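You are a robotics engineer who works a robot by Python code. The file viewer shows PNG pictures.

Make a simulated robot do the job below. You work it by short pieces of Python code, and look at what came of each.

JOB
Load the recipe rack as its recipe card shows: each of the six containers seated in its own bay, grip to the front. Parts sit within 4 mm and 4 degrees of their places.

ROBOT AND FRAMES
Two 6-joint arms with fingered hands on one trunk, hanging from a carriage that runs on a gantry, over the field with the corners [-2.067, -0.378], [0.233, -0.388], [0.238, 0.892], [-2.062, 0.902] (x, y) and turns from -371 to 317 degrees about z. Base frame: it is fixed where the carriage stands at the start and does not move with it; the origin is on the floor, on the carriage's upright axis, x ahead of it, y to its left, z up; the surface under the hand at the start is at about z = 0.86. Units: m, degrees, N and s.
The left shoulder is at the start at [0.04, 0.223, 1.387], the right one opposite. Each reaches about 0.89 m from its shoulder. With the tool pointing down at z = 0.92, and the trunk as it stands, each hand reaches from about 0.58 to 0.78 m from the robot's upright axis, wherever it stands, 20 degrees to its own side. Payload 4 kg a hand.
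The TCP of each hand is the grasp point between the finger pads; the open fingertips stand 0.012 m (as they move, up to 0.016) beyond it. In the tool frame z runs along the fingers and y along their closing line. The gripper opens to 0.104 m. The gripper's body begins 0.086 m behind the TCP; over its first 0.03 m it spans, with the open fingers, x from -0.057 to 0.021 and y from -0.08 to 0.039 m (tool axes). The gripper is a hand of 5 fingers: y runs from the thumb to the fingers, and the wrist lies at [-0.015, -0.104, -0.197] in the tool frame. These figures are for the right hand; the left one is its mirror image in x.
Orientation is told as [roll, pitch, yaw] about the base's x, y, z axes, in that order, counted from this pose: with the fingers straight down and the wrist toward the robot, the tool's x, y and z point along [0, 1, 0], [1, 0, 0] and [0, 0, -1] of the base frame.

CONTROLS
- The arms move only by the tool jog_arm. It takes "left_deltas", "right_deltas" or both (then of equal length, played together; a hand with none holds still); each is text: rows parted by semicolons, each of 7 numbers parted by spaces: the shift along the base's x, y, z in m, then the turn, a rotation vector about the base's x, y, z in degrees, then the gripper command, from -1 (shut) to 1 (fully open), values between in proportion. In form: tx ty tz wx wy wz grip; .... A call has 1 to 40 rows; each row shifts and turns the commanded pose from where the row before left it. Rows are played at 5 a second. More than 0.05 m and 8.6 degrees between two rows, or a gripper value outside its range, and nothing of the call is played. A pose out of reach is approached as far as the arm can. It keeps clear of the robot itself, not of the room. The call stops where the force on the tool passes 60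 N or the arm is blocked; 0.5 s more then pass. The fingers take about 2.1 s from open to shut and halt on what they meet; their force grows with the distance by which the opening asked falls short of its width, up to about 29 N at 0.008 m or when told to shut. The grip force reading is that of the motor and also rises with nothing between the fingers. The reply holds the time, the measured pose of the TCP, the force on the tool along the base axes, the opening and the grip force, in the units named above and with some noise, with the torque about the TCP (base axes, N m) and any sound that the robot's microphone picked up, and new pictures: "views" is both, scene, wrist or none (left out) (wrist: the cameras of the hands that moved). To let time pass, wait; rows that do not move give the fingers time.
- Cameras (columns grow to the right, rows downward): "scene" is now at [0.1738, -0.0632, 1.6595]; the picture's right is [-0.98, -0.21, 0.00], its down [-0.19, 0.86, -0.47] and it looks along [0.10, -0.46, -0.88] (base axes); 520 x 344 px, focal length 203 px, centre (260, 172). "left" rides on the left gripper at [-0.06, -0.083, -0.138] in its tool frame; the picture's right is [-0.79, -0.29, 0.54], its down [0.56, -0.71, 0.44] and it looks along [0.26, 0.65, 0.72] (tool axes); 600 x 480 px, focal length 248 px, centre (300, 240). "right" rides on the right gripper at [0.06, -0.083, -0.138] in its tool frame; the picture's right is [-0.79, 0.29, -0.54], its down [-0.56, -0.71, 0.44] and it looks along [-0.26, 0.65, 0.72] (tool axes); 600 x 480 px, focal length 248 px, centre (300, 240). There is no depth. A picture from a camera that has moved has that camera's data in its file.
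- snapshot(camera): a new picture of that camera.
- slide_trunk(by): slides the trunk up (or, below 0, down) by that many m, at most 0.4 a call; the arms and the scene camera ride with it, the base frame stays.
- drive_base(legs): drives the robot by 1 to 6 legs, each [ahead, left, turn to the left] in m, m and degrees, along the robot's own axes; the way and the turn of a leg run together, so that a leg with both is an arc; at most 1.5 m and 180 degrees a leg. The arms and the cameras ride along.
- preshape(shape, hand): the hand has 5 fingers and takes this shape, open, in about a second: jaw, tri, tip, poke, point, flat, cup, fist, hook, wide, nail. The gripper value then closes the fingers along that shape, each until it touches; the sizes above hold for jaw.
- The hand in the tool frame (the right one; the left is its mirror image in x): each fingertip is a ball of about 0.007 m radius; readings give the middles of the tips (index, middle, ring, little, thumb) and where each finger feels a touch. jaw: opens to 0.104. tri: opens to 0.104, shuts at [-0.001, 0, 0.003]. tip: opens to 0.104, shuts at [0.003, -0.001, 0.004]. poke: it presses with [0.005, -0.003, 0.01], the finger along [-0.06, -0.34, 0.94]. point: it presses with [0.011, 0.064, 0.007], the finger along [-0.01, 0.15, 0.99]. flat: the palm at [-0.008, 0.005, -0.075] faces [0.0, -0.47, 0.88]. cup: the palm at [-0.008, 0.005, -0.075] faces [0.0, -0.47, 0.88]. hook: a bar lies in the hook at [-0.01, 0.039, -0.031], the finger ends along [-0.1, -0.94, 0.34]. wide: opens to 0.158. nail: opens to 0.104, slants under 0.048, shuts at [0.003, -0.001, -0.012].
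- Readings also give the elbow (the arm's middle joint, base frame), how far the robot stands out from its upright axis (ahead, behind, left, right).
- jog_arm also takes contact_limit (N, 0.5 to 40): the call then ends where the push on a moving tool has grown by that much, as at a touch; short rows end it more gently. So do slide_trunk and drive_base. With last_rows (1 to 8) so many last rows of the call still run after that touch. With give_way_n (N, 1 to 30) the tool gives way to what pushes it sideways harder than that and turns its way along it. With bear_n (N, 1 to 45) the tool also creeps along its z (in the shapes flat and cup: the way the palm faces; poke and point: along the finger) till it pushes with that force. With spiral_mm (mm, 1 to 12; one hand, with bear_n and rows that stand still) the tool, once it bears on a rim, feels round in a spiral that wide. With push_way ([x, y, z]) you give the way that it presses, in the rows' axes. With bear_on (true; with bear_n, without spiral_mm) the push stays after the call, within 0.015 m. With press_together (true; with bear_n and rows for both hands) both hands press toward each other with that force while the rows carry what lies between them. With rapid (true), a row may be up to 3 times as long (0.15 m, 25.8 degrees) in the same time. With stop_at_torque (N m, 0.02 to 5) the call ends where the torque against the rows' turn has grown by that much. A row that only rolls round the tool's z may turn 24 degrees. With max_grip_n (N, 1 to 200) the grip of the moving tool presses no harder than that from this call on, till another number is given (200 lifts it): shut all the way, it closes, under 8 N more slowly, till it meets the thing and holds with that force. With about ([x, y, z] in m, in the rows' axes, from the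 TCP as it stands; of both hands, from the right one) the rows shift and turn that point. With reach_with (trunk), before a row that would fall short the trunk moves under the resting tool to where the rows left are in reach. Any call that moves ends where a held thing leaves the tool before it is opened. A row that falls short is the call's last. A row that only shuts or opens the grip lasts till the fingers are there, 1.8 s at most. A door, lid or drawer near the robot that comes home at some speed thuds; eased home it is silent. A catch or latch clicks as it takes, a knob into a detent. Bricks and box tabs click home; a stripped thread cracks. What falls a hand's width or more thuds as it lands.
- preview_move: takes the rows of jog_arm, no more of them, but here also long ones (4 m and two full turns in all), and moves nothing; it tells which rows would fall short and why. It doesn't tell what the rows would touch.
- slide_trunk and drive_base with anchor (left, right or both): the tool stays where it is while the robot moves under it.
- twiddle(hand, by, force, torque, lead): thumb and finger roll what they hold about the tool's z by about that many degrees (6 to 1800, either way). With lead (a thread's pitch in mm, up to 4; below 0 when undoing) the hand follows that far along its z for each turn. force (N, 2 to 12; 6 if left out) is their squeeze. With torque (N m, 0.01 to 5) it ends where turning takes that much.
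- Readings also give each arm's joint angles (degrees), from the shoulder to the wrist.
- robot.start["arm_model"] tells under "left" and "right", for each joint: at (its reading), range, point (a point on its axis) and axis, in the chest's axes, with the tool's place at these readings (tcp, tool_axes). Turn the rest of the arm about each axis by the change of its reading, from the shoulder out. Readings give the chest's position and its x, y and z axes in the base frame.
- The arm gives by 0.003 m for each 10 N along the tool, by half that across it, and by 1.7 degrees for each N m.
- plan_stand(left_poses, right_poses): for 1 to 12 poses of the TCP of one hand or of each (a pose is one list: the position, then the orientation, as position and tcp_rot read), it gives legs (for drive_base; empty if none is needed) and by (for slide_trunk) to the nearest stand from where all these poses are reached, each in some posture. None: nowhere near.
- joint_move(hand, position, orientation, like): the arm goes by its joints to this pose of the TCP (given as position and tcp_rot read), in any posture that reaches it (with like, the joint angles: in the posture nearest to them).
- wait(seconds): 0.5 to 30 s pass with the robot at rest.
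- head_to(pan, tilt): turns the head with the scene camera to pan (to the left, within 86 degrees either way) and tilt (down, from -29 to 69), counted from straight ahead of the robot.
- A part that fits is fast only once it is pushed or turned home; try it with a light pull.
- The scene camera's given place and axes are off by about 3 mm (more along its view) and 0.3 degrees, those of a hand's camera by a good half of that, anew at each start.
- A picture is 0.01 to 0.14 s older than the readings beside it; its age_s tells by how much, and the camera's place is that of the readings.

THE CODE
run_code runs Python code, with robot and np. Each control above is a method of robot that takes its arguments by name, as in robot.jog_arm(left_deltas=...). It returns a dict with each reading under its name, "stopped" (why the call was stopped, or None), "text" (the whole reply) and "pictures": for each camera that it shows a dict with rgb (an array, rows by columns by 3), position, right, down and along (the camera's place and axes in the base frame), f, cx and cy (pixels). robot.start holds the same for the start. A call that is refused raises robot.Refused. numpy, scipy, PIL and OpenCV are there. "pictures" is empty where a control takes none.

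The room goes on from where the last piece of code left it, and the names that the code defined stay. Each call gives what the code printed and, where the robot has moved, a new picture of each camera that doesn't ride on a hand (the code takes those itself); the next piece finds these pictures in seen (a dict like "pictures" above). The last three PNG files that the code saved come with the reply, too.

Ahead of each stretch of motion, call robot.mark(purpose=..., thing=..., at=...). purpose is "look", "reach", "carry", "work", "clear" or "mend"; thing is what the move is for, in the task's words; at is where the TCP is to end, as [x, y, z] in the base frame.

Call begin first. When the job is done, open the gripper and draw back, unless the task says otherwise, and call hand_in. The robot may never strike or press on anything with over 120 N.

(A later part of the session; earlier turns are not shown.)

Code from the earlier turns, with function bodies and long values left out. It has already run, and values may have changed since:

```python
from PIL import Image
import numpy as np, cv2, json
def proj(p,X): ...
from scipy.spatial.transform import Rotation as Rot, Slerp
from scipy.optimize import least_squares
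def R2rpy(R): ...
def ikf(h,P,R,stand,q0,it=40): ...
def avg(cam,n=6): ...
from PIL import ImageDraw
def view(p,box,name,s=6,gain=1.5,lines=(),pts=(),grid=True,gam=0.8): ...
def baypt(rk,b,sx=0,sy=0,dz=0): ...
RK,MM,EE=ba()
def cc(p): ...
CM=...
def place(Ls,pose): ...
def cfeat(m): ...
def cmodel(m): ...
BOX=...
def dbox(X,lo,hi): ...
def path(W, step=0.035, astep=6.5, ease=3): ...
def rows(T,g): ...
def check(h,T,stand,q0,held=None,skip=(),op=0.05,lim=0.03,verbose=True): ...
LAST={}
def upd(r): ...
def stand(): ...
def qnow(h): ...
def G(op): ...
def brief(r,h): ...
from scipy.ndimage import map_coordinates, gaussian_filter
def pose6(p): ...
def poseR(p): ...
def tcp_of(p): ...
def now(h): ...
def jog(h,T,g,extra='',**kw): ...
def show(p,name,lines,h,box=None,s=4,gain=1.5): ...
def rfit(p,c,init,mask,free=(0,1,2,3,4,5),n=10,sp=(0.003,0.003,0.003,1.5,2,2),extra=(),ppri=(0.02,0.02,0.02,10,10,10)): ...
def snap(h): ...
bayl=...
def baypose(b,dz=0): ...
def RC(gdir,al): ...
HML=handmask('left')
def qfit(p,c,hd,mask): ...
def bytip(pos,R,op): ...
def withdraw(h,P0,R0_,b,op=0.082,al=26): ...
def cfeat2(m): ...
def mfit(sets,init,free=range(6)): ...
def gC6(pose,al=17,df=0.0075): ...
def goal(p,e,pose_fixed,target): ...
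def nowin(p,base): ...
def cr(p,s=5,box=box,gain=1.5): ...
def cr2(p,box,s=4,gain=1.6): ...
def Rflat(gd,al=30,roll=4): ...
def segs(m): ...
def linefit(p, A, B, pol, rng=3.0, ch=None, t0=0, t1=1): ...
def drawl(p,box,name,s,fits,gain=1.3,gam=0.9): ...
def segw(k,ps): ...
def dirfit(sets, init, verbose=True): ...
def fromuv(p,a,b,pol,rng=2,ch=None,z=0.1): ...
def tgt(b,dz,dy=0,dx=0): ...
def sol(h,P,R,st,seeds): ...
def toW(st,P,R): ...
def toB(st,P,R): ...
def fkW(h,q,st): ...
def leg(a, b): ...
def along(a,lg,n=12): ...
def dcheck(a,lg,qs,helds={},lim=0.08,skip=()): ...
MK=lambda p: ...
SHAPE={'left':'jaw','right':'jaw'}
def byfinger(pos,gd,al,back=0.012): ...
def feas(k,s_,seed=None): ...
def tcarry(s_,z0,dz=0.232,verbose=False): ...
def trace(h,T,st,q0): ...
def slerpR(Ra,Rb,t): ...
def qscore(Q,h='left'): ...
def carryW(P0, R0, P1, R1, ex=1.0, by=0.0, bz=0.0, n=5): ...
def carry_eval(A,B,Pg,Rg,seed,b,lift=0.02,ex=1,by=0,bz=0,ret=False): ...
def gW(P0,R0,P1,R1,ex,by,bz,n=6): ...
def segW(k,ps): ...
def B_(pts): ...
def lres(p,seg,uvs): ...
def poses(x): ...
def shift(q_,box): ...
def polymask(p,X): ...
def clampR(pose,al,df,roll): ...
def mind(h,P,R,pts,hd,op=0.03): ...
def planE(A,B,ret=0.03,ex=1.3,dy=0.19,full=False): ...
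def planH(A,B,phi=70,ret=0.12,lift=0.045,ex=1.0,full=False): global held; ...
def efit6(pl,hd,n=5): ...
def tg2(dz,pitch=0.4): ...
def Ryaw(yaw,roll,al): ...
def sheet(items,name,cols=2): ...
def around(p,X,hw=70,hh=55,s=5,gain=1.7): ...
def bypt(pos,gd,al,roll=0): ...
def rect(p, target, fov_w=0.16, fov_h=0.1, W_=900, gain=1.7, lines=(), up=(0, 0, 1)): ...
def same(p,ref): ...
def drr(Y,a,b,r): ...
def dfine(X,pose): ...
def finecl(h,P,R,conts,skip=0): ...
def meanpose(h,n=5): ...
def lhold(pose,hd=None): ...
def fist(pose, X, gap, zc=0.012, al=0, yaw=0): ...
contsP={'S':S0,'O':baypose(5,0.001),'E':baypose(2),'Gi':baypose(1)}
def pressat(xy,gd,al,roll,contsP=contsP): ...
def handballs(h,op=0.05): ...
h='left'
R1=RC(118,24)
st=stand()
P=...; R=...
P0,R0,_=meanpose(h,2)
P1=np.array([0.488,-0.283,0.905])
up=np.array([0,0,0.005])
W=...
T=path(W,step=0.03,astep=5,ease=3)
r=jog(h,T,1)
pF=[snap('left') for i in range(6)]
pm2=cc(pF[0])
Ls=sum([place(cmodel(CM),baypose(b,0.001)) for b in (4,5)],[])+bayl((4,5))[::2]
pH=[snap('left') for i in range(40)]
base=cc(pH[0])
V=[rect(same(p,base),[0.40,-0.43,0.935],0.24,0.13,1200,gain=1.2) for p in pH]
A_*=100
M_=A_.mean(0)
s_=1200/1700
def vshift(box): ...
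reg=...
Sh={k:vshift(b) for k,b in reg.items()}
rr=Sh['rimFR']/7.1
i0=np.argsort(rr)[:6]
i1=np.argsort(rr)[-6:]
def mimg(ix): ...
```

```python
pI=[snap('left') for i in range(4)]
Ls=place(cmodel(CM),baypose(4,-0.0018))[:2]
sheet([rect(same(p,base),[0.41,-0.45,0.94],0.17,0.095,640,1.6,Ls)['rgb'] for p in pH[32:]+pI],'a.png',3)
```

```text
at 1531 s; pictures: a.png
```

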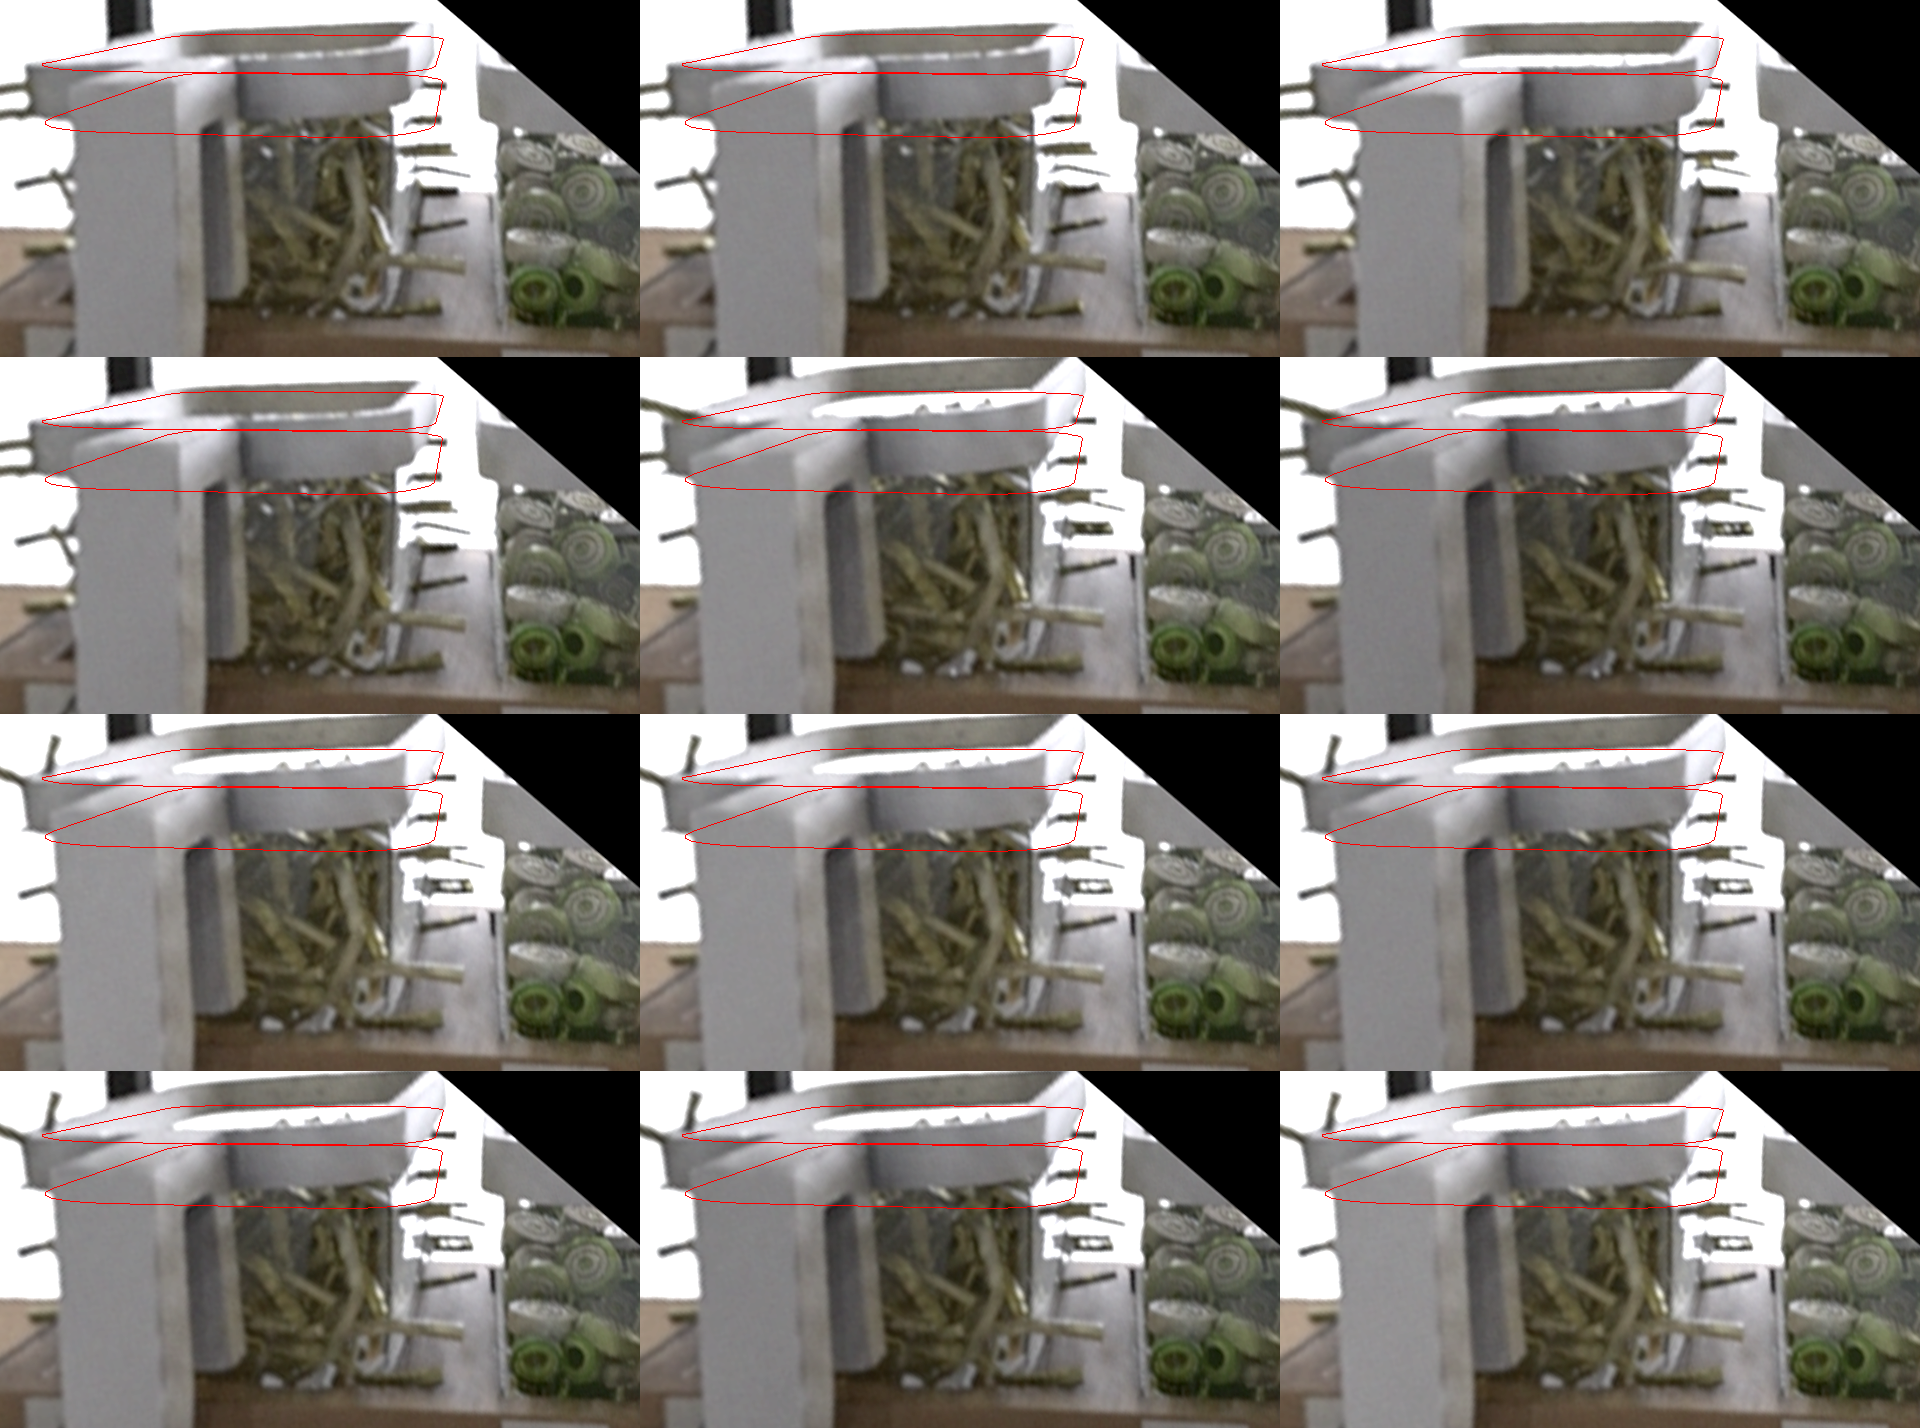

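```python
pJ=avg('left',8); qJ=cc(pJ)
for k in ['position','right','down','along']: qJ[k]=(qJ[k]+base[k])/2
vJ=rect(qJ,[0.40,-0.43,0.94],0.24,0.14,1700,gain=1.3); Image.fromarray(vJ['rgb']).save('a.png')
pS=avg('scene',8); view(pS,(95,160,175,225),'b.png',14,1.8,place(cmodel(CM),baypose(5))[:1]+place(cmodel(CM),baypose(4))[:1])
```

```text
at 1531 s; pictures: a.png, b.png
```

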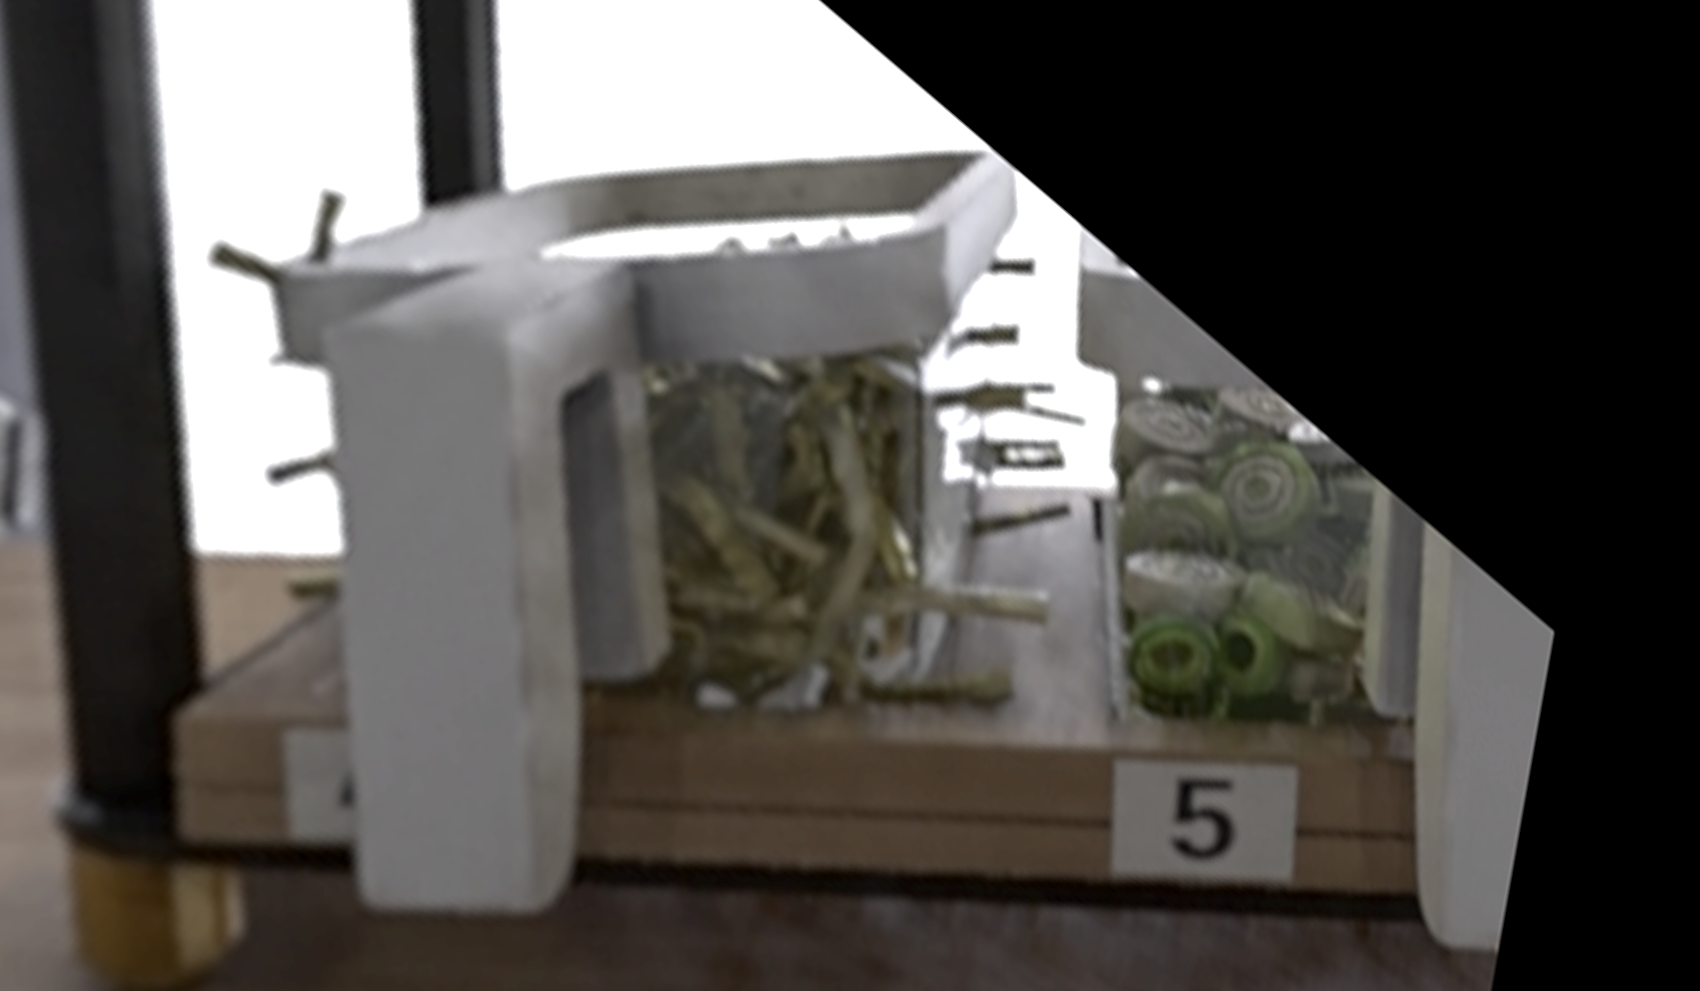

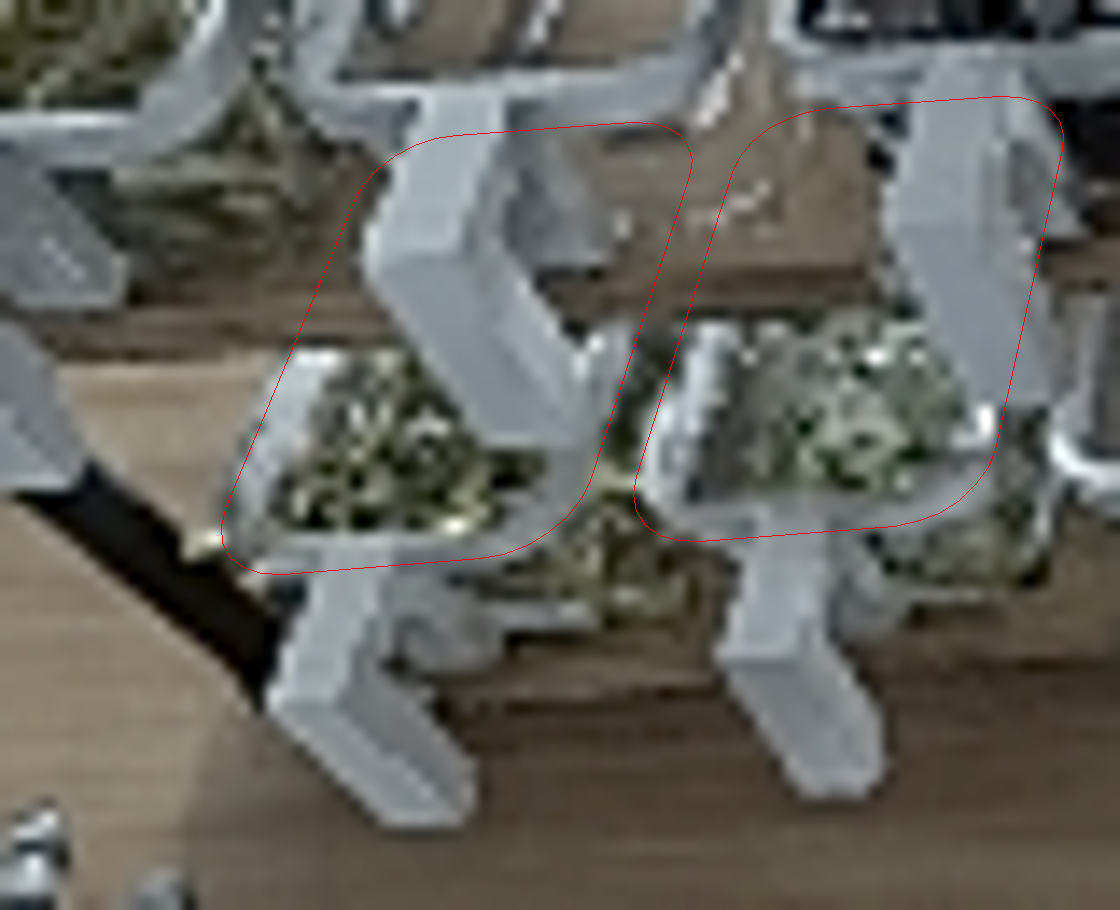

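```python
def cfix2(v,items,p0):
    # camera shift from rack points seen in a virtual view
    def f(e):
        q=dict(v); q['position']=v['position']+e[:3]; Cm=Rot.from_rotvec(e[3:]).as_matrix()
        for k in('right','down','along'): q[k]=Cm@v[k]
        return np.r_[np.concatenate([(proj(q,X)[0]-uv)/3 for X,uv in items]),e[:3]/0.0015,e[3:]/0.004],q
    so=least_squares(lambda e:f(e)[0],np.zeros(6),x_scale=1e-3); print(so.x[:3],np.degrees(so.x[3:])); return f(so.x)[1]
vJf=cfix2(vJ,[(baypt(RK,5,1,1),(1112,720)),(baypt(RK,5,1,-1),(1093,500))],None)
F_=cfeat(CM)
def dline(v,L,uv):
    a=proj(v,L); d=a[1:]-a[:-1]; t=np.clip(((uv-a[:-1])*d).sum(1)/np.maximum((d*d).sum(1),1e-9),0,1); r=a[:-1]+t[:,None]*d-uv; i=np.linalg.norm(r,axis=1).argmin(); return (d[i,0]*r[i,1]-d[i,1]*r[i,0])/np.linalg.norm(d[i])
ot=F_['ot']; back=ot[ot[:,0]<-0.05]; back=back[np.argsort(back[:,1])]; front=ot[ot[:,0]>0.05]; front=front[np.argsort(front[:,1])]
obs=[(back,(620,174)),(back,(760,164)),(back,(900,157)),(front,(330,274)),(front,(400,275)),(front,(680,263)),(front,(800,255)),(front,(900,240))]
ptsO=[(F_['top-'][0],(324,337)),(F_['top+'][0],(510,337)),(F_['bo-'][0],(358,908)),(F_['bo+'][0],(535,912))]
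def f(x):
    R=poseR(x); r=[dline(vJf,L@R.T+x[:3],np.array(uv))/2 for L,uv in obs]
    for X,uv in ptsO: r+=list((proj(vJf,X@R.T+x[:3])[0]-uv)/4)
    o=proj(vJf,ot@R.T+x[:3]); r+=[(o[:,0].max()-1012)/4,(o[:,0].min()-274)/4,(x[1]+0.505)/0.002]
    return np.array(r)
so=least_squares(f,[0.431,-0.505,0.904,86,3,3],x_scale=[1e-3]*3+[1]*3); SPR=list(so.x); print(np.round(SPR,4),np.round(so.fun,1))
for n,c in dict(FL=(0.071,-0.042),FR=(0.071,0.042),BL=(-0.071,-0.042),BR=(-0.071,0.042)).items(): print(n,(poseR(SPR)@[c[0],c[1],0]+SPR[:3]).round(4))
im=Image.fromarray(vJ['rgb']); d=ImageDraw.Draw(im)
for L in place(cmodel(CM),SPR): d.line([tuple(x) for x in proj(vJf,L)],fill=(255,0,0))
im.save('a.png')
```

```text
[-0.0015 -0.0006  0.0019] [-0.1572  0.0593  0.0556]
[ 0.4286 -0.509   0.9059 86.124   3.7037  3.3094] [-0.7 -0.  -0.3  1.6 -0.1 -0.3  0.5  1.8 -1.3 -1.1 -0.  -2.9 -0.4 -0.3  1.8 -0.2  1.3 -2.  -2. ]
FL [ 0.4752 -0.4413  0.8989]
FR [ 0.3915 -0.4353  0.9038]
BL [ 0.4656 -0.5826  0.9081]
BR [ 0.382  -0.5767  0.9129]
at 1531 s; pictures: a.png
```

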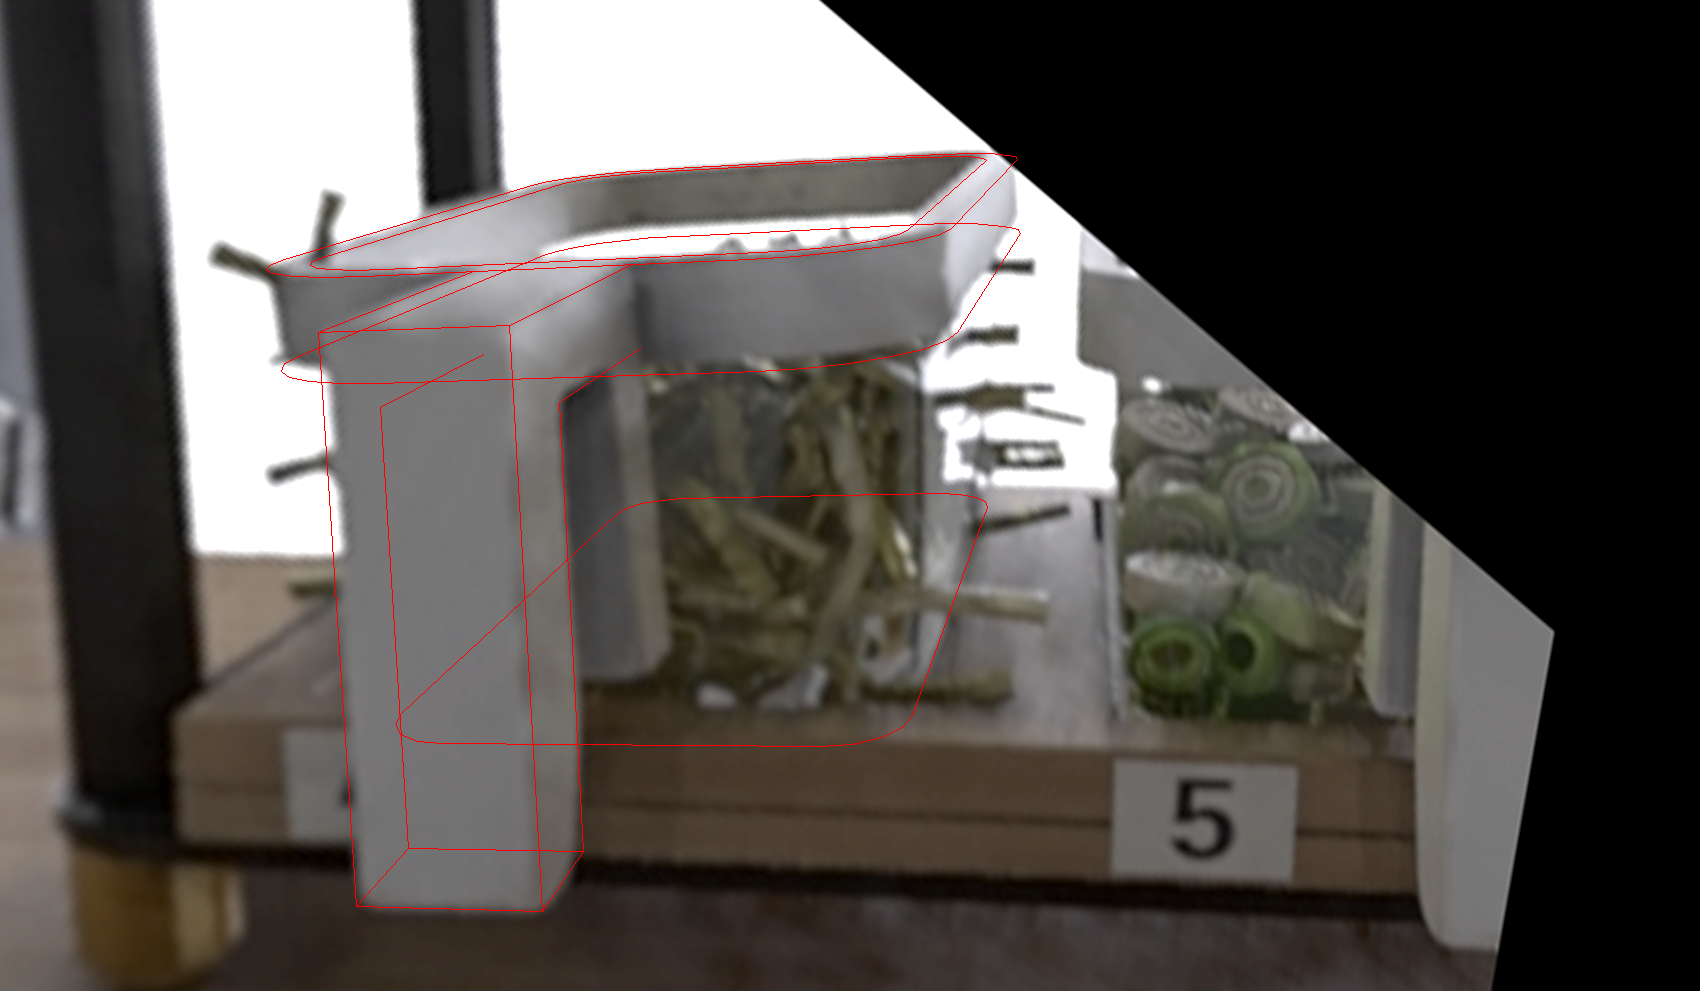

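```python
st=stand()
def rbar(pose,X,gap,zc=0.012,al=45,yaw=0,roll=0):
    # shut right fingertips (middle tip) toward the container's right wall
    Rc=poseR(pose6(pose)); R=Rflat(pose[3]+90+yaw,al,roll); pt=np.array(pose[:3])+Rc@np.array([X,0.044+gap+0.007,zc]); return pt-R@np.array([-0.01,0.007,0.004]),R
res=[]
for cz in (1.40,):
 for x in (-0.2,-0.14,-0.08,-0.02,0.04):
  for y in (-0.42,-0.36,-0.30):
   for zz in (0.93,1.0):
    for yaw in (15,30,45):
        s2=[st[0],st[1],st[2],cz]; pose=[x,y,zz,yaw]; P,R=lhold(pose); ql,el,_,_=ikf('left',P,R,s2,[0,10,0,100,20,-50,-20])
        sc=[]
        for X in (-0.07,0.068):
            P2,R2=rbar(pose,X,0); qr,er,_,_=ikf('right',P2,R2,s2,[10,10,0,90,-20,-40,-30]); sc.append(qscore(qr[None],'right')-1e4*er)
            if X<0: qr0=qr
        res.append((round(min(qscore(ql[None])-1e4*el,*sc),1),x,y,zz,yaw,ql.round().astype(int).tolist(),qr0.round().astype(int).tolist(),qr.round().astype(int).tolist()))
for r_ in sorted(res,reverse=True)[:14]: print(r_)
```

```text
(np.float64(-2.4), -0.08, -0.42, 0.93, 45, [21, -8, 0, 91, 26, -69, -39], [45, -1, 0, 30, 92, -49, -103], [16, -14, 0, 76, 64, -48, -80])
(np.float64(-3.4), -0.2, -0.42, 0.93, 30, [33, -15, 0, 72, 28, -69, -52], [27, 7, 0, 61, 86, -39, -83], [10, -9, 0, 84, 62, -37, -72])
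(np.float64(-4.9), -0.14, -0.42, 0.93, 30, [31, -8, 0, 77, 35, -73, -52], [25, 0, 0, 65, 77, -36, -80], [10, -17, 0, 82, 56, -35, -74])
(np.float64(-5.3), -0.08, -0.36, 0.93, 45, [11, -11, 0, 104, 23, -73, -40], [24, -2, 0, 66, 78, -50, -84], [5, -17, 0, 90, 60, -52, -78])
(np.float64(-5.3), -0.2, -0.42, 1.0, 30, [35, -17, 0, 80, 25, -78, -46], [24, 5, 0, 77, 69, -41, -63], [10, -12, 0, 96, 47, -43, -57])
(np.float64(-6.6), -0.08, -0.3, 0.93, 45, [2, -15, 0, 116, 20, -76, -42], [12, -2, 0, 83, 74, -52, -77], [-6, -19, 0, 101, 59, -55, -79])
(np.float64(-6.6), -0.08, -0.42, 1.0, 45, [24, -9, 0, 99, 23, -79, -34], [35, -3, 0, 61, 72, -51, -76], [14, -18, 0, 89, 52, -54, -67])
(np.float64(-6.7), -0.14, -0.42, 1.0, 45, [25, -19, 0, 95, 14, -76, -36], [36, 4, 0, 58, 80, -54, -78], [15, -10, 0, 91, 59, -55, -65])
(np.float64(-7.2), -0.14, -0.36, 0.93, 30, [20, -11, 0, 93, 32, -78, -50], [13, -1, 0, 82, 70, -37, -72], [-1, -19, 0, 94, 53, -39, -74])
(np.float64(-7.4), -0.2, -0.36, 0.93, 30, [22, -19, 0, 88, 23, -75, -52], [14, 8, 0, 79, 80, -39, -74], [0, -10, 0, 96, 59, -39, -70])
(np.float64(-7.9), -0.2, -0.42, 0.93, 15, [47, -9, 0, 50, 43, -73, -69], [16, -2, 0, 77, 60, -23, -63], [8, -20, 0, 83, 43, -20, -64])
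(np.float64(-9.3), -0.14, -0.3, 0.93, 30, [11, -15, 0, 105, 28, -83, -51], [2, 0, 0, 95, 68, -38, -68], [-11, -21, 0, 105, 54, -42, -77])
(np.float64(-9.3), -0.14, -0.36, 0.93, 45, [12, -21, 0, 100, 14, -71, -43], [26, 5, 0, 63, 86, -53, -86], [5, -8, 0, 91, 67, -52, -76])
(np.float64(-9.8), -0.08, -0.36, 1.0, 45, [15, -13, 0, 112, 20, -84, -35], [22, -4, 0, 81, 66, -54, -67], [4, -21, 0, 102, 49, -59, -68])
at 1531 s; pictures: none, as the robot has not moved
```

```python
def pv2(WL,WR):
    t=robot.preview_move(left_deltas=rows(WL,0),right_deltas=rows(WR,0))['text']; print('  PV:',t.split('\nt:')[0][:420])
L0=now('left'); R0r=now('right')
for pose in ([-0.08,-0.40,0.95,42],[-0.12,-0.40,0.95,35],[-0.08,-0.34,0.95,42],[-0.04,-0.40,0.95,50]):
    Lh=lhold(pose); mid=lhold([0.3,-0.28,0.93,88]); mid2=lhold([0.05,-0.28,0.95,65])
    WR=[R0r,R0r,R0r,rbar(pose,-0.07,0.07),rbar(pose,-0.07,0),rbar(pose,-0.03,0.0),rbar(pose,0.068,0.03,yaw=-15),rbar(pose,0.068,0,yaw=-15)]
    WL=[L0,mid,mid2]+[Lh]*5
    print(pose,ikf('left',*Lh,st,[0,10,0,100,20,-50,-20])[0].round(),[ikf('right',*w,st,[10,10,0,90,20,-40,-30])[0].round().tolist() for w in (WR[3],WR[4],WR[7])]); pv2(WL,WR)
```

```text
[-0.08, -0.4, 0.95, 42] [ 20.  -7.   0.  96.  28. -74. -40.] [[19.0, 3.0, 0.0, 76.0, 77.0, -50.0, -76.0], [29.0, -3.0, 0.0, 60.0, 77.0, -47.0, -83.0], [4.0, -27.0, 0.0, 88.0, 45.0, -33.0, -73.0]]
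  PV: right hand would fall short: row 6, 7 (row 6: the arm would meet the robot's body; short by 0.076 m and 11.0 degrees; the last pose is in reach with the trunk moved by 0.15 m; with reach_with the robot looks for a place from which the rows are in reach)
left fingertips at the last pose, as now bent (base frame): [[-0.076, -0.377, 1.06], [-0.068, -0.404, 1.058], [-0.044, -0.415, 1.06], [-0.01, -0.416, 1.066], [-0.062,
[-0.12, -0.4, 0.95, 35] [ 24.  -9.   0.  90.  30. -76. -46.] [[13.0, 4.0, 0.0, 84.0, 75.0, -44.0, -71.0], [23.0, -1.0, 0.0, 70.0, 73.0, -42.0, -76.0], [2.0, -27.0, 0.0, 90.0, 41.0, -27.0, -69.0]]
  PV: right hand would fall short: row 6, 7 (row 6: the arm would meet the robot's body; short by 0.072 m and 10.0 degrees; the last pose is in reach with the trunk moved by 0.15 m; with reach_with the robot looks for a place from which the rows are in reach)
left fingertips at the last pose, as now bent (base frame): [[-0.113, -0.378, 1.06], [-0.109, -0.405, 1.058], [-0.086, -0.42, 1.06], [-0.052, -0.425, 1.066], [-0.093,
[-0.08, -0.34, 0.95, 42] [ 10. -10.   0. 109.  25. -78. -40.] [[8.0, 4.0, 0.0, 91.0, 75.0, -50.0, -71.0], [17.0, -4.0, 0.0, 80.0, 70.0, -49.0, -75.0], [-7.0, -30.0, 0.0, 100.0, 45.0, -38.0, -77.0]]
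  PV: right hand would fall short: row 6, 7 (row 6: the arm would meet the robot's body; short by 0.083 m and 12.0 degrees; no clear posture reaches the last pose from here; it does with the tool turned by [26.0, -4.0, 15.0] degrees about the base axes; with reach_with the robot looks for a place from which the rows are in reach)
left fingertips at the last pose, as now bent (base frame): [[-0.076, -0.317, 1.06], [-0.068, 
[-0.04, -0.4, 0.95, 50] [ 15.  -6.   0. 102.  23. -72. -33.] [[28.0, 1.0, 0.0, 64.0, 80.0, -56.0, -83.0], [40.0, -4.0, 0.0, 43.0, 82.0, -52.0, -93.0], [7.0, -26.0, 0.0, 86.0, 49.0, -40.0, -76.0]]
  PV: right hand would fall short: row 6, 7 (row 6: the arm would meet the robot's body; short by 0.073 m and 11.0 degrees; the last pose is in reach with the trunk moved by 0.15 m; with reach_with the robot looks for a place from which the rows are in reach)
left fingertips at the last pose, as now bent (base frame): [[-0.04, -0.376, 1.06], [-0.028, -0.402, 1.058], [-0.003, -0.41, 1.06], [0.032, -0.406, 1.066], [-0.032, -
at 1531 s; pictures: scene
```

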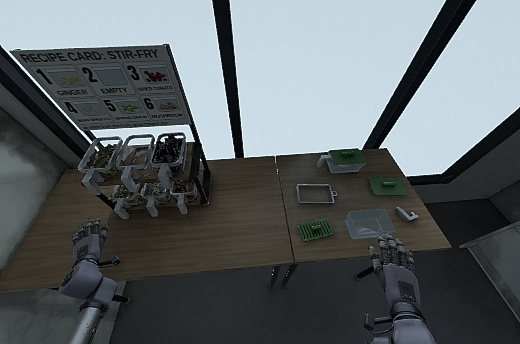

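```python
h='left'; st=stand(); P0,R0,_=meanpose(h,2); q0=qnow(h)
_hb4=handballs
def handballs(h,op=0.05):
    B=_hb4(h,op); s=-1 if h=='left' else 1
    ex=[(s*x,y,z,0.014) for x in (0.005,-0.018,-0.04) for y,z in ((0.014,-0.094),(-0.008,-0.11),(-0.03,-0.126))]
    return np.r_[B[:-3],ex,B[-3:]]
def finecl(h,P,R,conts,skip=0,op=0.05):
    B=handballs(h,op); X=B[:,:3]@R.T+P; out={}
    for n,ps in conts.items():
        for k,d in dfine(X,ps).items(): d=(d-B[:,3])[skip:]; out[n+k]=(round(float(d.min()),4),int(d.argmin())+skip)
    for n in ('table','lowboard','upboard','postL','postR','parts'):
        d=(dbox(X,*BOX[n])-B[:,3])[skip:]; out[n]=(round(float(d.min()),4),int(d.argmin())+skip)
    return out
def worst(h,T,conts,op=0.05,lim=0.025):
    w={}
    for i,(P,R) in enumerate(T):
        for k,v in finecl(h,P,R,conts,0,op).items():
            if v[0]<w.get(k,(lim,))[0]: w[k]=(v[0],v[1],i)
    return w
SPR=[0.4286,-0.508,0.9055,86.1,3.6,3.3]
Pg,Rg=lhold(SPR); print(Pg,R2rpy(Rg))
cs={'S':SPR,'O':baypose(5,0.001),'E':baypose(2),'Gi':baypose(1)}
Pst=Pg+[0.012,0.14,0.012]
T1=path([(P0,R0),((P0+Pst)/2+[0,0.008,0.008],slerpR(R0,Rg,0.5)),(Pst,Rg)],step=0.025,astep=5,ease=2)
SHAPE['left']='flat'; Q=check(h,T1,st,q0,lim=-1); print(worst(h,T1,cs))
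SHAPE['left']='jaw'
T2=path([(Pst,Rg),(Pg+[0.004,0.06,0.018],Rg),(Pg+[0,0.003,0.018],Rg)],step=0.02,astep=5,ease=2); Q=check(h,T2,st,Q[-1],lim=-1); print(worst(h,T2,cs,0.1,0.03))
print(worst(h,[(Pg,Rg)],cs,0.1),worst(h,[(Pg+[0,0,0.018],Rg)],cs,0.057))
SHAPE['left']='flat'
```

```text
[ 0.4393 -0.4004  0.9572] [ -3.518  -20.5704 -92.87  ]
n 9 margin 50 err 0.0001 qmin [-16.  33.   0.  72. -24. -23.   9.] qmax [ -4.  55.   0.  93.  49. -18.  68.] maxstep 12.0 
    {}
{}
n 9 margin 50 err 0.0000 qmin [-16.  37.   0.  66.  49. -37. -21.] qmax [ 22.  55.   0.  93.  55. -18.   9.] maxstep 6.0 
    {}
{'Shandle': (0.0089, 6, 7), 'Srim': (0.0077, 6, 9), 'postL': (0.0034, 20, 8), 'Sbody': (0.0077, 6, 9), 'Gihandle': (0.0126, 29, 9), 'upboard': (0.0147, 9, 9)}
{'Sbody': (-0.0104, 6, 0), 'Srim': (-0.0104, 6, 0), 'Shandle': (0.0092, 7, 0), 'postL': (0.0038, 20, 0)} {'Sbody': (0.0012, 6, 0), 'Srim': (0.0012, 6, 0), 'Shandle': (-0.0104, 24, 0), 'Gihandle': (0.0108, 29, 0), 'upboard': (0.0128, 3, 0), 'postL': (0.0034, 20, 0)}
at 1531 s; pictures: none, as the robot has not moved
```

```python
Pg,Rg=lhold(SPR); Pg=Pg+[-0.0015,0,0]
Pst=Pg+[0.003,0.075,0.022]
T1=path([(P0,R0),(np.array([0.472,-0.285,0.945]),slerpR(R0,Rg,0.35)),(Pst,Rg)],step=0.022,astep=5,ease=2)
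SHAPE['left']='flat'; Q=check(h,T1,st,q0,lim=-1); w=worst(h,T1,cs); print(w)
assert min([v[0] for v in w.values()]+[1])>0.006
robot.mark(purpose='mend',thing='bean sprouts container, to take it out and push the protruding sprouts back in',at=Pg.round(4).tolist())
r=jog(h,T1,1)
r=upd(robot.preshape(shape='jaw',hand='left')); brief(r,'left'); SHAPE['left']='jaw'
pK=avg('left',4); pc=cc(pK)
pk=rfit(pc,'sprout',SPR,nowin(pK,HML),n=5,sp=(0.002,0.002,0.001,1,1,1))
show(pK,'a.png',place(cmodel(CM),pk)+bayl((4,5))[::2],'left',box=(200,100,480,380),s=4)
```

```text
n 9 margin 56 err 0.0000 qmin [ -6.  33.   0.  72. -24. -31.  -5.] qmax [  2.  46.   0.  87.  53. -23.  68.] maxstep 12.0 
    {}
{'postL': (0.0237, 16, 7)}
stopped None | t 1534.1 {'position': [0.4376, -0.3268, 0.9772], 'tcp_rot': [-3.6, -20.7, -92.6], 'contact_force': [-0.8, -0.5, -0.3], 'wrist_torque': [-0.02, 0.0, -0.05], 'opening': 0.096, 'grip_force': 0.1, 'shape': 'flat', 'fingertips': [[-0.0151, 0.0944, -0.0239], [0.0102, 0.1058, -0.0189], [0.0344, 0.0963, -0.0237], [0.0591, 0.0751, -0.0362], [-0.0409, 0.0566, -0.0468]], 'joint angles': [1.9, 45.4, 0.0, 84.8, 52.3, -30.7, -4.2], "joints allow a turn about the tool's z of": [80.0, -170.0]}
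["left joints allow a turn about the tool's z of: [80.0, -170.0]"]
  at [ 0.4382 -0.3266  0.9775] [ -3.5087 -20.6957 -92.6408] off [-0.0026 -0.0013 -0.0017] [-0.1256 -0.0027  0.2325]
stopped None | t 1535.9 {'position': [0.4376, -0.327, 0.9775], 'tcp_rot': [-3.6, -20.7, -92.6], 'contact_force': [0.3, 0.3, 0.6], 'wrist_torque': [0.02, 0.03, -0.04], 'opening': 0.0991, 'grip_force': 0.1, 'shape': 'jaw', 'fingertips': [[-0.0103, 0.0606, 0.0028], [0.0099, 0.0625, 0.0027], [0.032, 0.0656, -0.0012], [0.0551, 0.0582, -0.02], [-0.0087, -0.0521, 0.0039]], 'joint angles': [1.9, 45.4, 0.0, 84.8, 52.3, -30.7, -4.2]}
  fit sprout [ 0.4348 -0.5094  0.9148 88.1137  8.7743  1.4498] score 25
at 1538 s; pictures: scene, a.png
```

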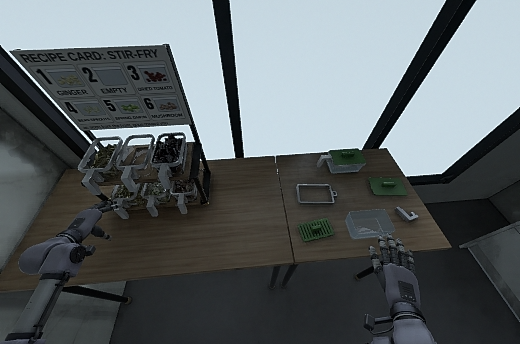

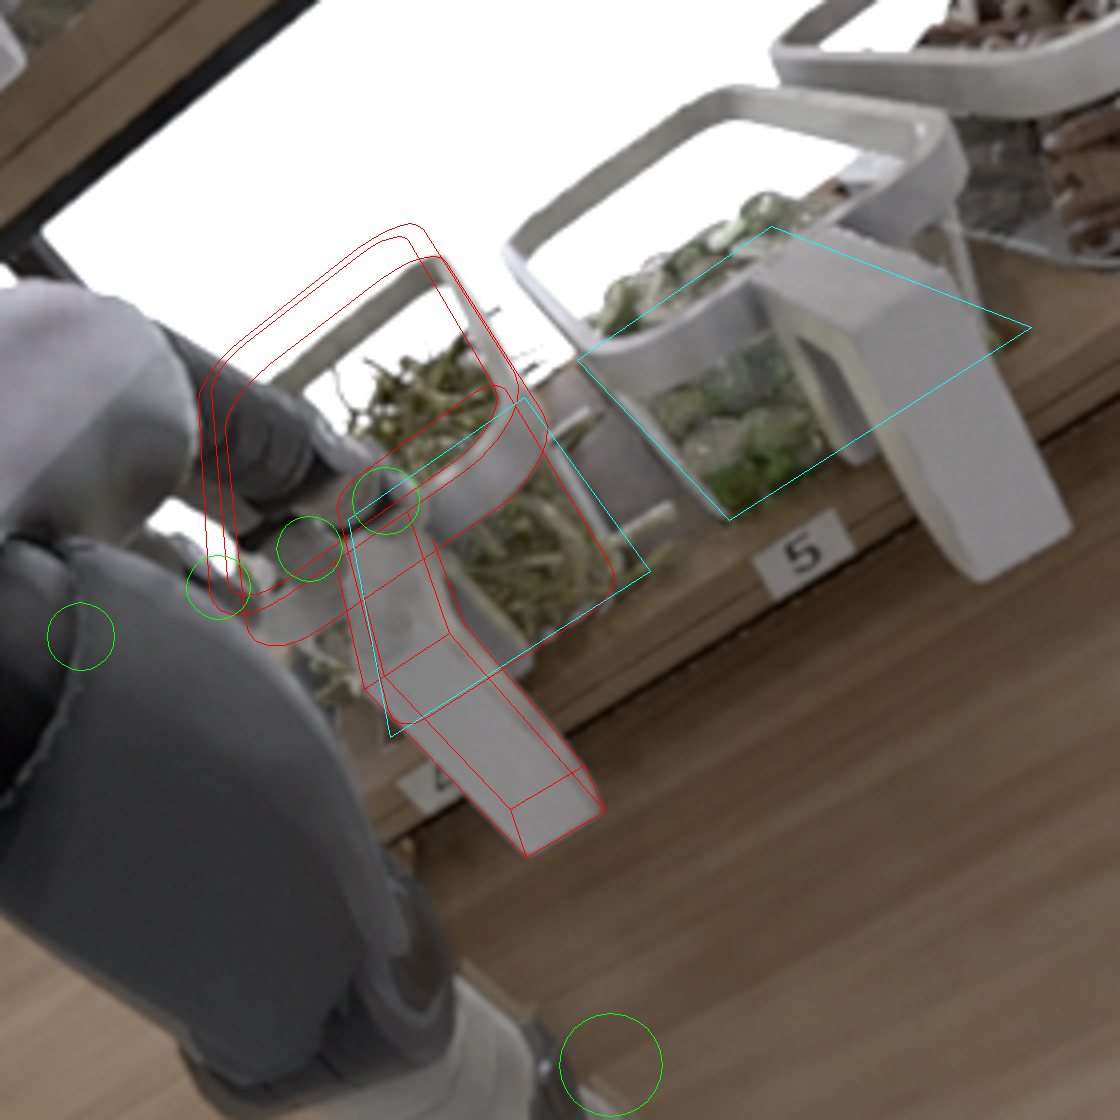

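```python
r=upd(robot.wait(seconds=0.5)); print(LAST['left_fingertips'])
pK=avg('left',3); pc=cc(pK)
pk=rfit(pc,'sprout',[0.431,-0.507,0.902,88,1.5,2],HML,n=8,sp=(0.002,0.002,0.002,1,1.5,1.5))
po=rfit(pc,'onion',baypose(5),HML,n=4,sp=(0.001,0.001,0.001,0.5,0.5,0.5))
view(pc,(240,110,480,330),'a.png',6,1.6,place(cmodel(CM),pk)+place(cmodel(CM),po)+[(L,(0,255,0)) for L in place(cmodel(CM),SPR)[:1]]+bayl((4,5))[::2])
```

```text
[[-0.0114, 0.0585, 0.0035], [0.01, 0.059, 0.0037], [0.0303, 0.0592, 0.0003], [0.0542, 0.055, -0.0181], [0.0007, -0.0594, 0.001]]
  fit sprout [ 0.4252 -0.5053  0.9042 84.6504  2.6039  3.9727] score 29
  fit onion [ 0.3159 -0.5064  0.8963 88.373  -0.5544  0.3379] score 59
at 1543 s; pictures: scene, a.png
```

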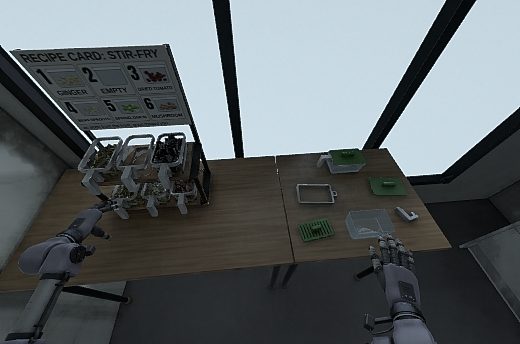

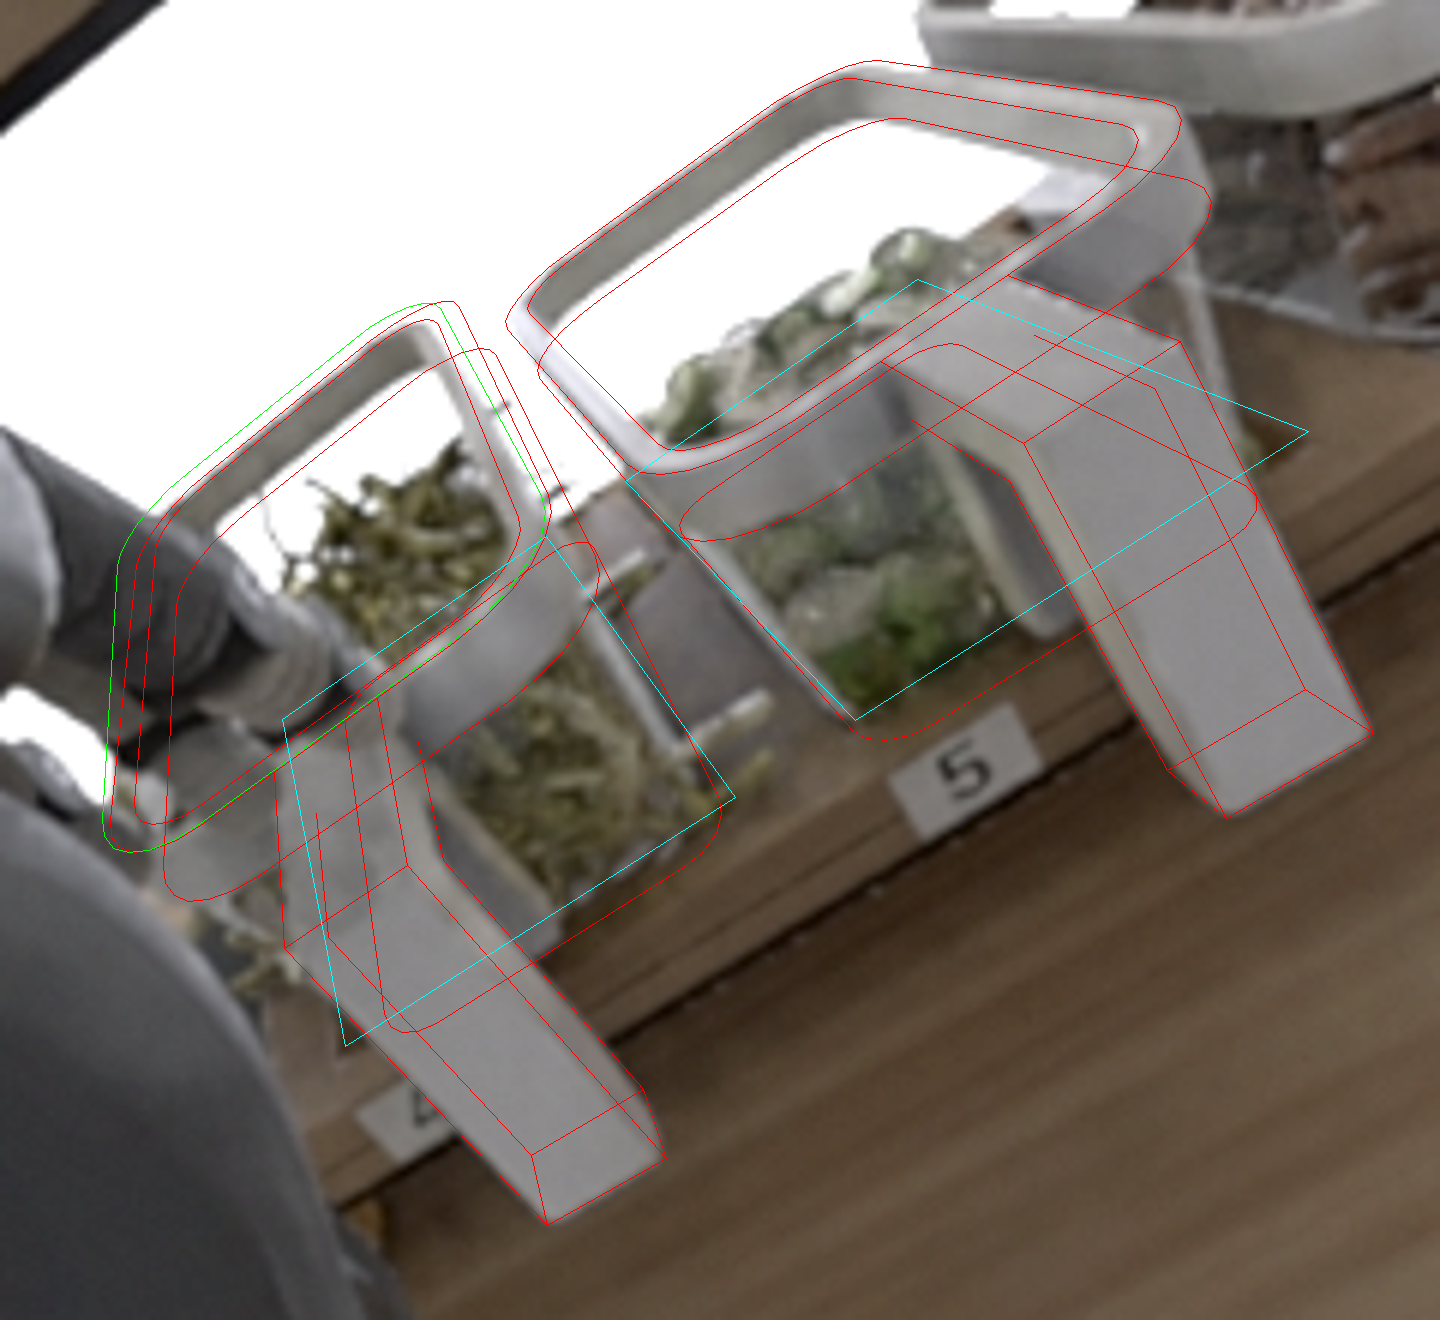

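```python
ref_=np.array([0.10,0,0.074])
for ps in (pk,SPR): print((poseR(ps)@ref_+ps[:3]).round(4))
c=poseR(pk)@ref_+pk[:3]; ang=[0,0,0,88.0,1.5,2.5]; S2=list(c-poseR(ang)@ref_)+ang[3:]; print(np.round(S2,4))
Pg,Rg=lhold(S2); Pg=Pg+[-0.001,0,0.0005]; cs['S']=S2
P0,R0,_=meanpose(h,3); print(Pg,P0)
T2=path([(P0,R0),(Pg+[0,0.03,0.019],Rg),(Pg+[0,0.004,0.016],Rg),(Pg+[0,0,0.006],Rg),(Pg,Rg)],step=0.009,astep=3,ease=2); Q=check(h,T2,st,qnow(h),lim=-1)
g=np.array([1.0 if t[0][1]>Pg[1]+0.003 else G(0.085) for t in T2[1:]]); print(g,worst(h,T2[:-3],cs,0.1,0.02),worst(h,T2[-3:],cs,0.085,0.02))
r=jog(h,T2,g,contact_limit=6,max_grip_n=26)
pK2=avg('left',2); pk2=rfit(cc(pK2),'sprout',S2,HML,n=4,sp=(0.001,0.001,0.001,1,1,1))
P,R=tcp_of(pK2); tips=np.array(LAST['left_fingertips']); print(((tips@R.T+P-np.array(pk2[:3]))@poseR(pk2)-[CM['L']/2+CM['hl'],0,CM['H']]).round(4))
show(pK2,'a.png',place(cmodel(CM),pk2),'left',box=(200,100,480,400),s=4)
```

```text
[ 0.44   -0.403   0.9734]
[ 0.44   -0.4041  0.973 ]
[ 0.4332 -0.5048  0.9022 88.      1.5     2.5   ]
[ 0.4384 -0.3988  0.9583] [ 0.4382 -0.3267  0.9776]
n 12 margin 58 err 0.0001 qmin [  2.  35.   0.  63.  48. -39. -19.] qmax [ 23.  45.   0.  85.  52. -31.  -4.] maxstep 3.0 
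    {}
[1.     1.     1.     1.     1.     1.     1.     1.     1.     0.6346 0.6346 0.6346] {'Shandle': (0.0092, 6, 7), 'Sbody': (0.0061, 6, 9), 'Srim': (0.0061, 6, 9), 'postL': (0.0044, 20, 9), 'Gihandle': (0.0114, 29, 9), 'upboard': (0.0151, 3, 9)} {'Sbody': (-0.0122, 6, 2), 'Srim': (-0.0122, 6, 2), 'Shandle': (0.004, 24, 1), 'Gihandle': (0.016, 29, 0), 'upboard': (0.0195, 3, 0), 'postL': (0.0043, 20, 0)}
stopped None | t 1550.8 {'position': [0.4387, -0.3981, 0.9595], 'tcp_rot': [-2.8, -18.5, -91.2], 'contact_force': [-0.3, 0.3, 0.2], 'wrist_torque': [0.04, 0.03, 0.01], 'opening': 0.0847, 'grip_force': 0.1, 'shape': 'jaw', 'fingertips': [[-0.0102, 0.0481, 0.0044], [0.0102, 0.0499, 0.0042], [0.0296, 0.0499, 0.0005], [0.0526, 0.0485, -0.0153], [-0.001, -0.0503, 0.0028]], 'joint angles': [22.9, 34.9, 0.0, 63.5, 50.0, -37.2, -18.9], "joints allow a turn about the tool's z of": [30.0, -120.0]}
["left joints allow a turn about the tool's z of: [30.0, -120.0]"]
  at [ 0.4377 -0.3986  0.9608] [ -2.7457 -18.5492 -91.344 ] off [-0.0007  0.0002  0.0025] [-0.0636  0.1063 -0.1495]
  fit sprout [ 0.4309 -0.5107  0.904  86.3052  3.2895  3.1078] score 25
[[-0.0669  0.0128 -0.0028]
 [-0.068  -0.0077 -0.0019]
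 [-0.0665 -0.027   0.0018]
 [-0.0603 -0.0497  0.0169]
 [ 0.0286  0.006  -0.0272]]
at 1551 s; pictures: scene, a.png
```

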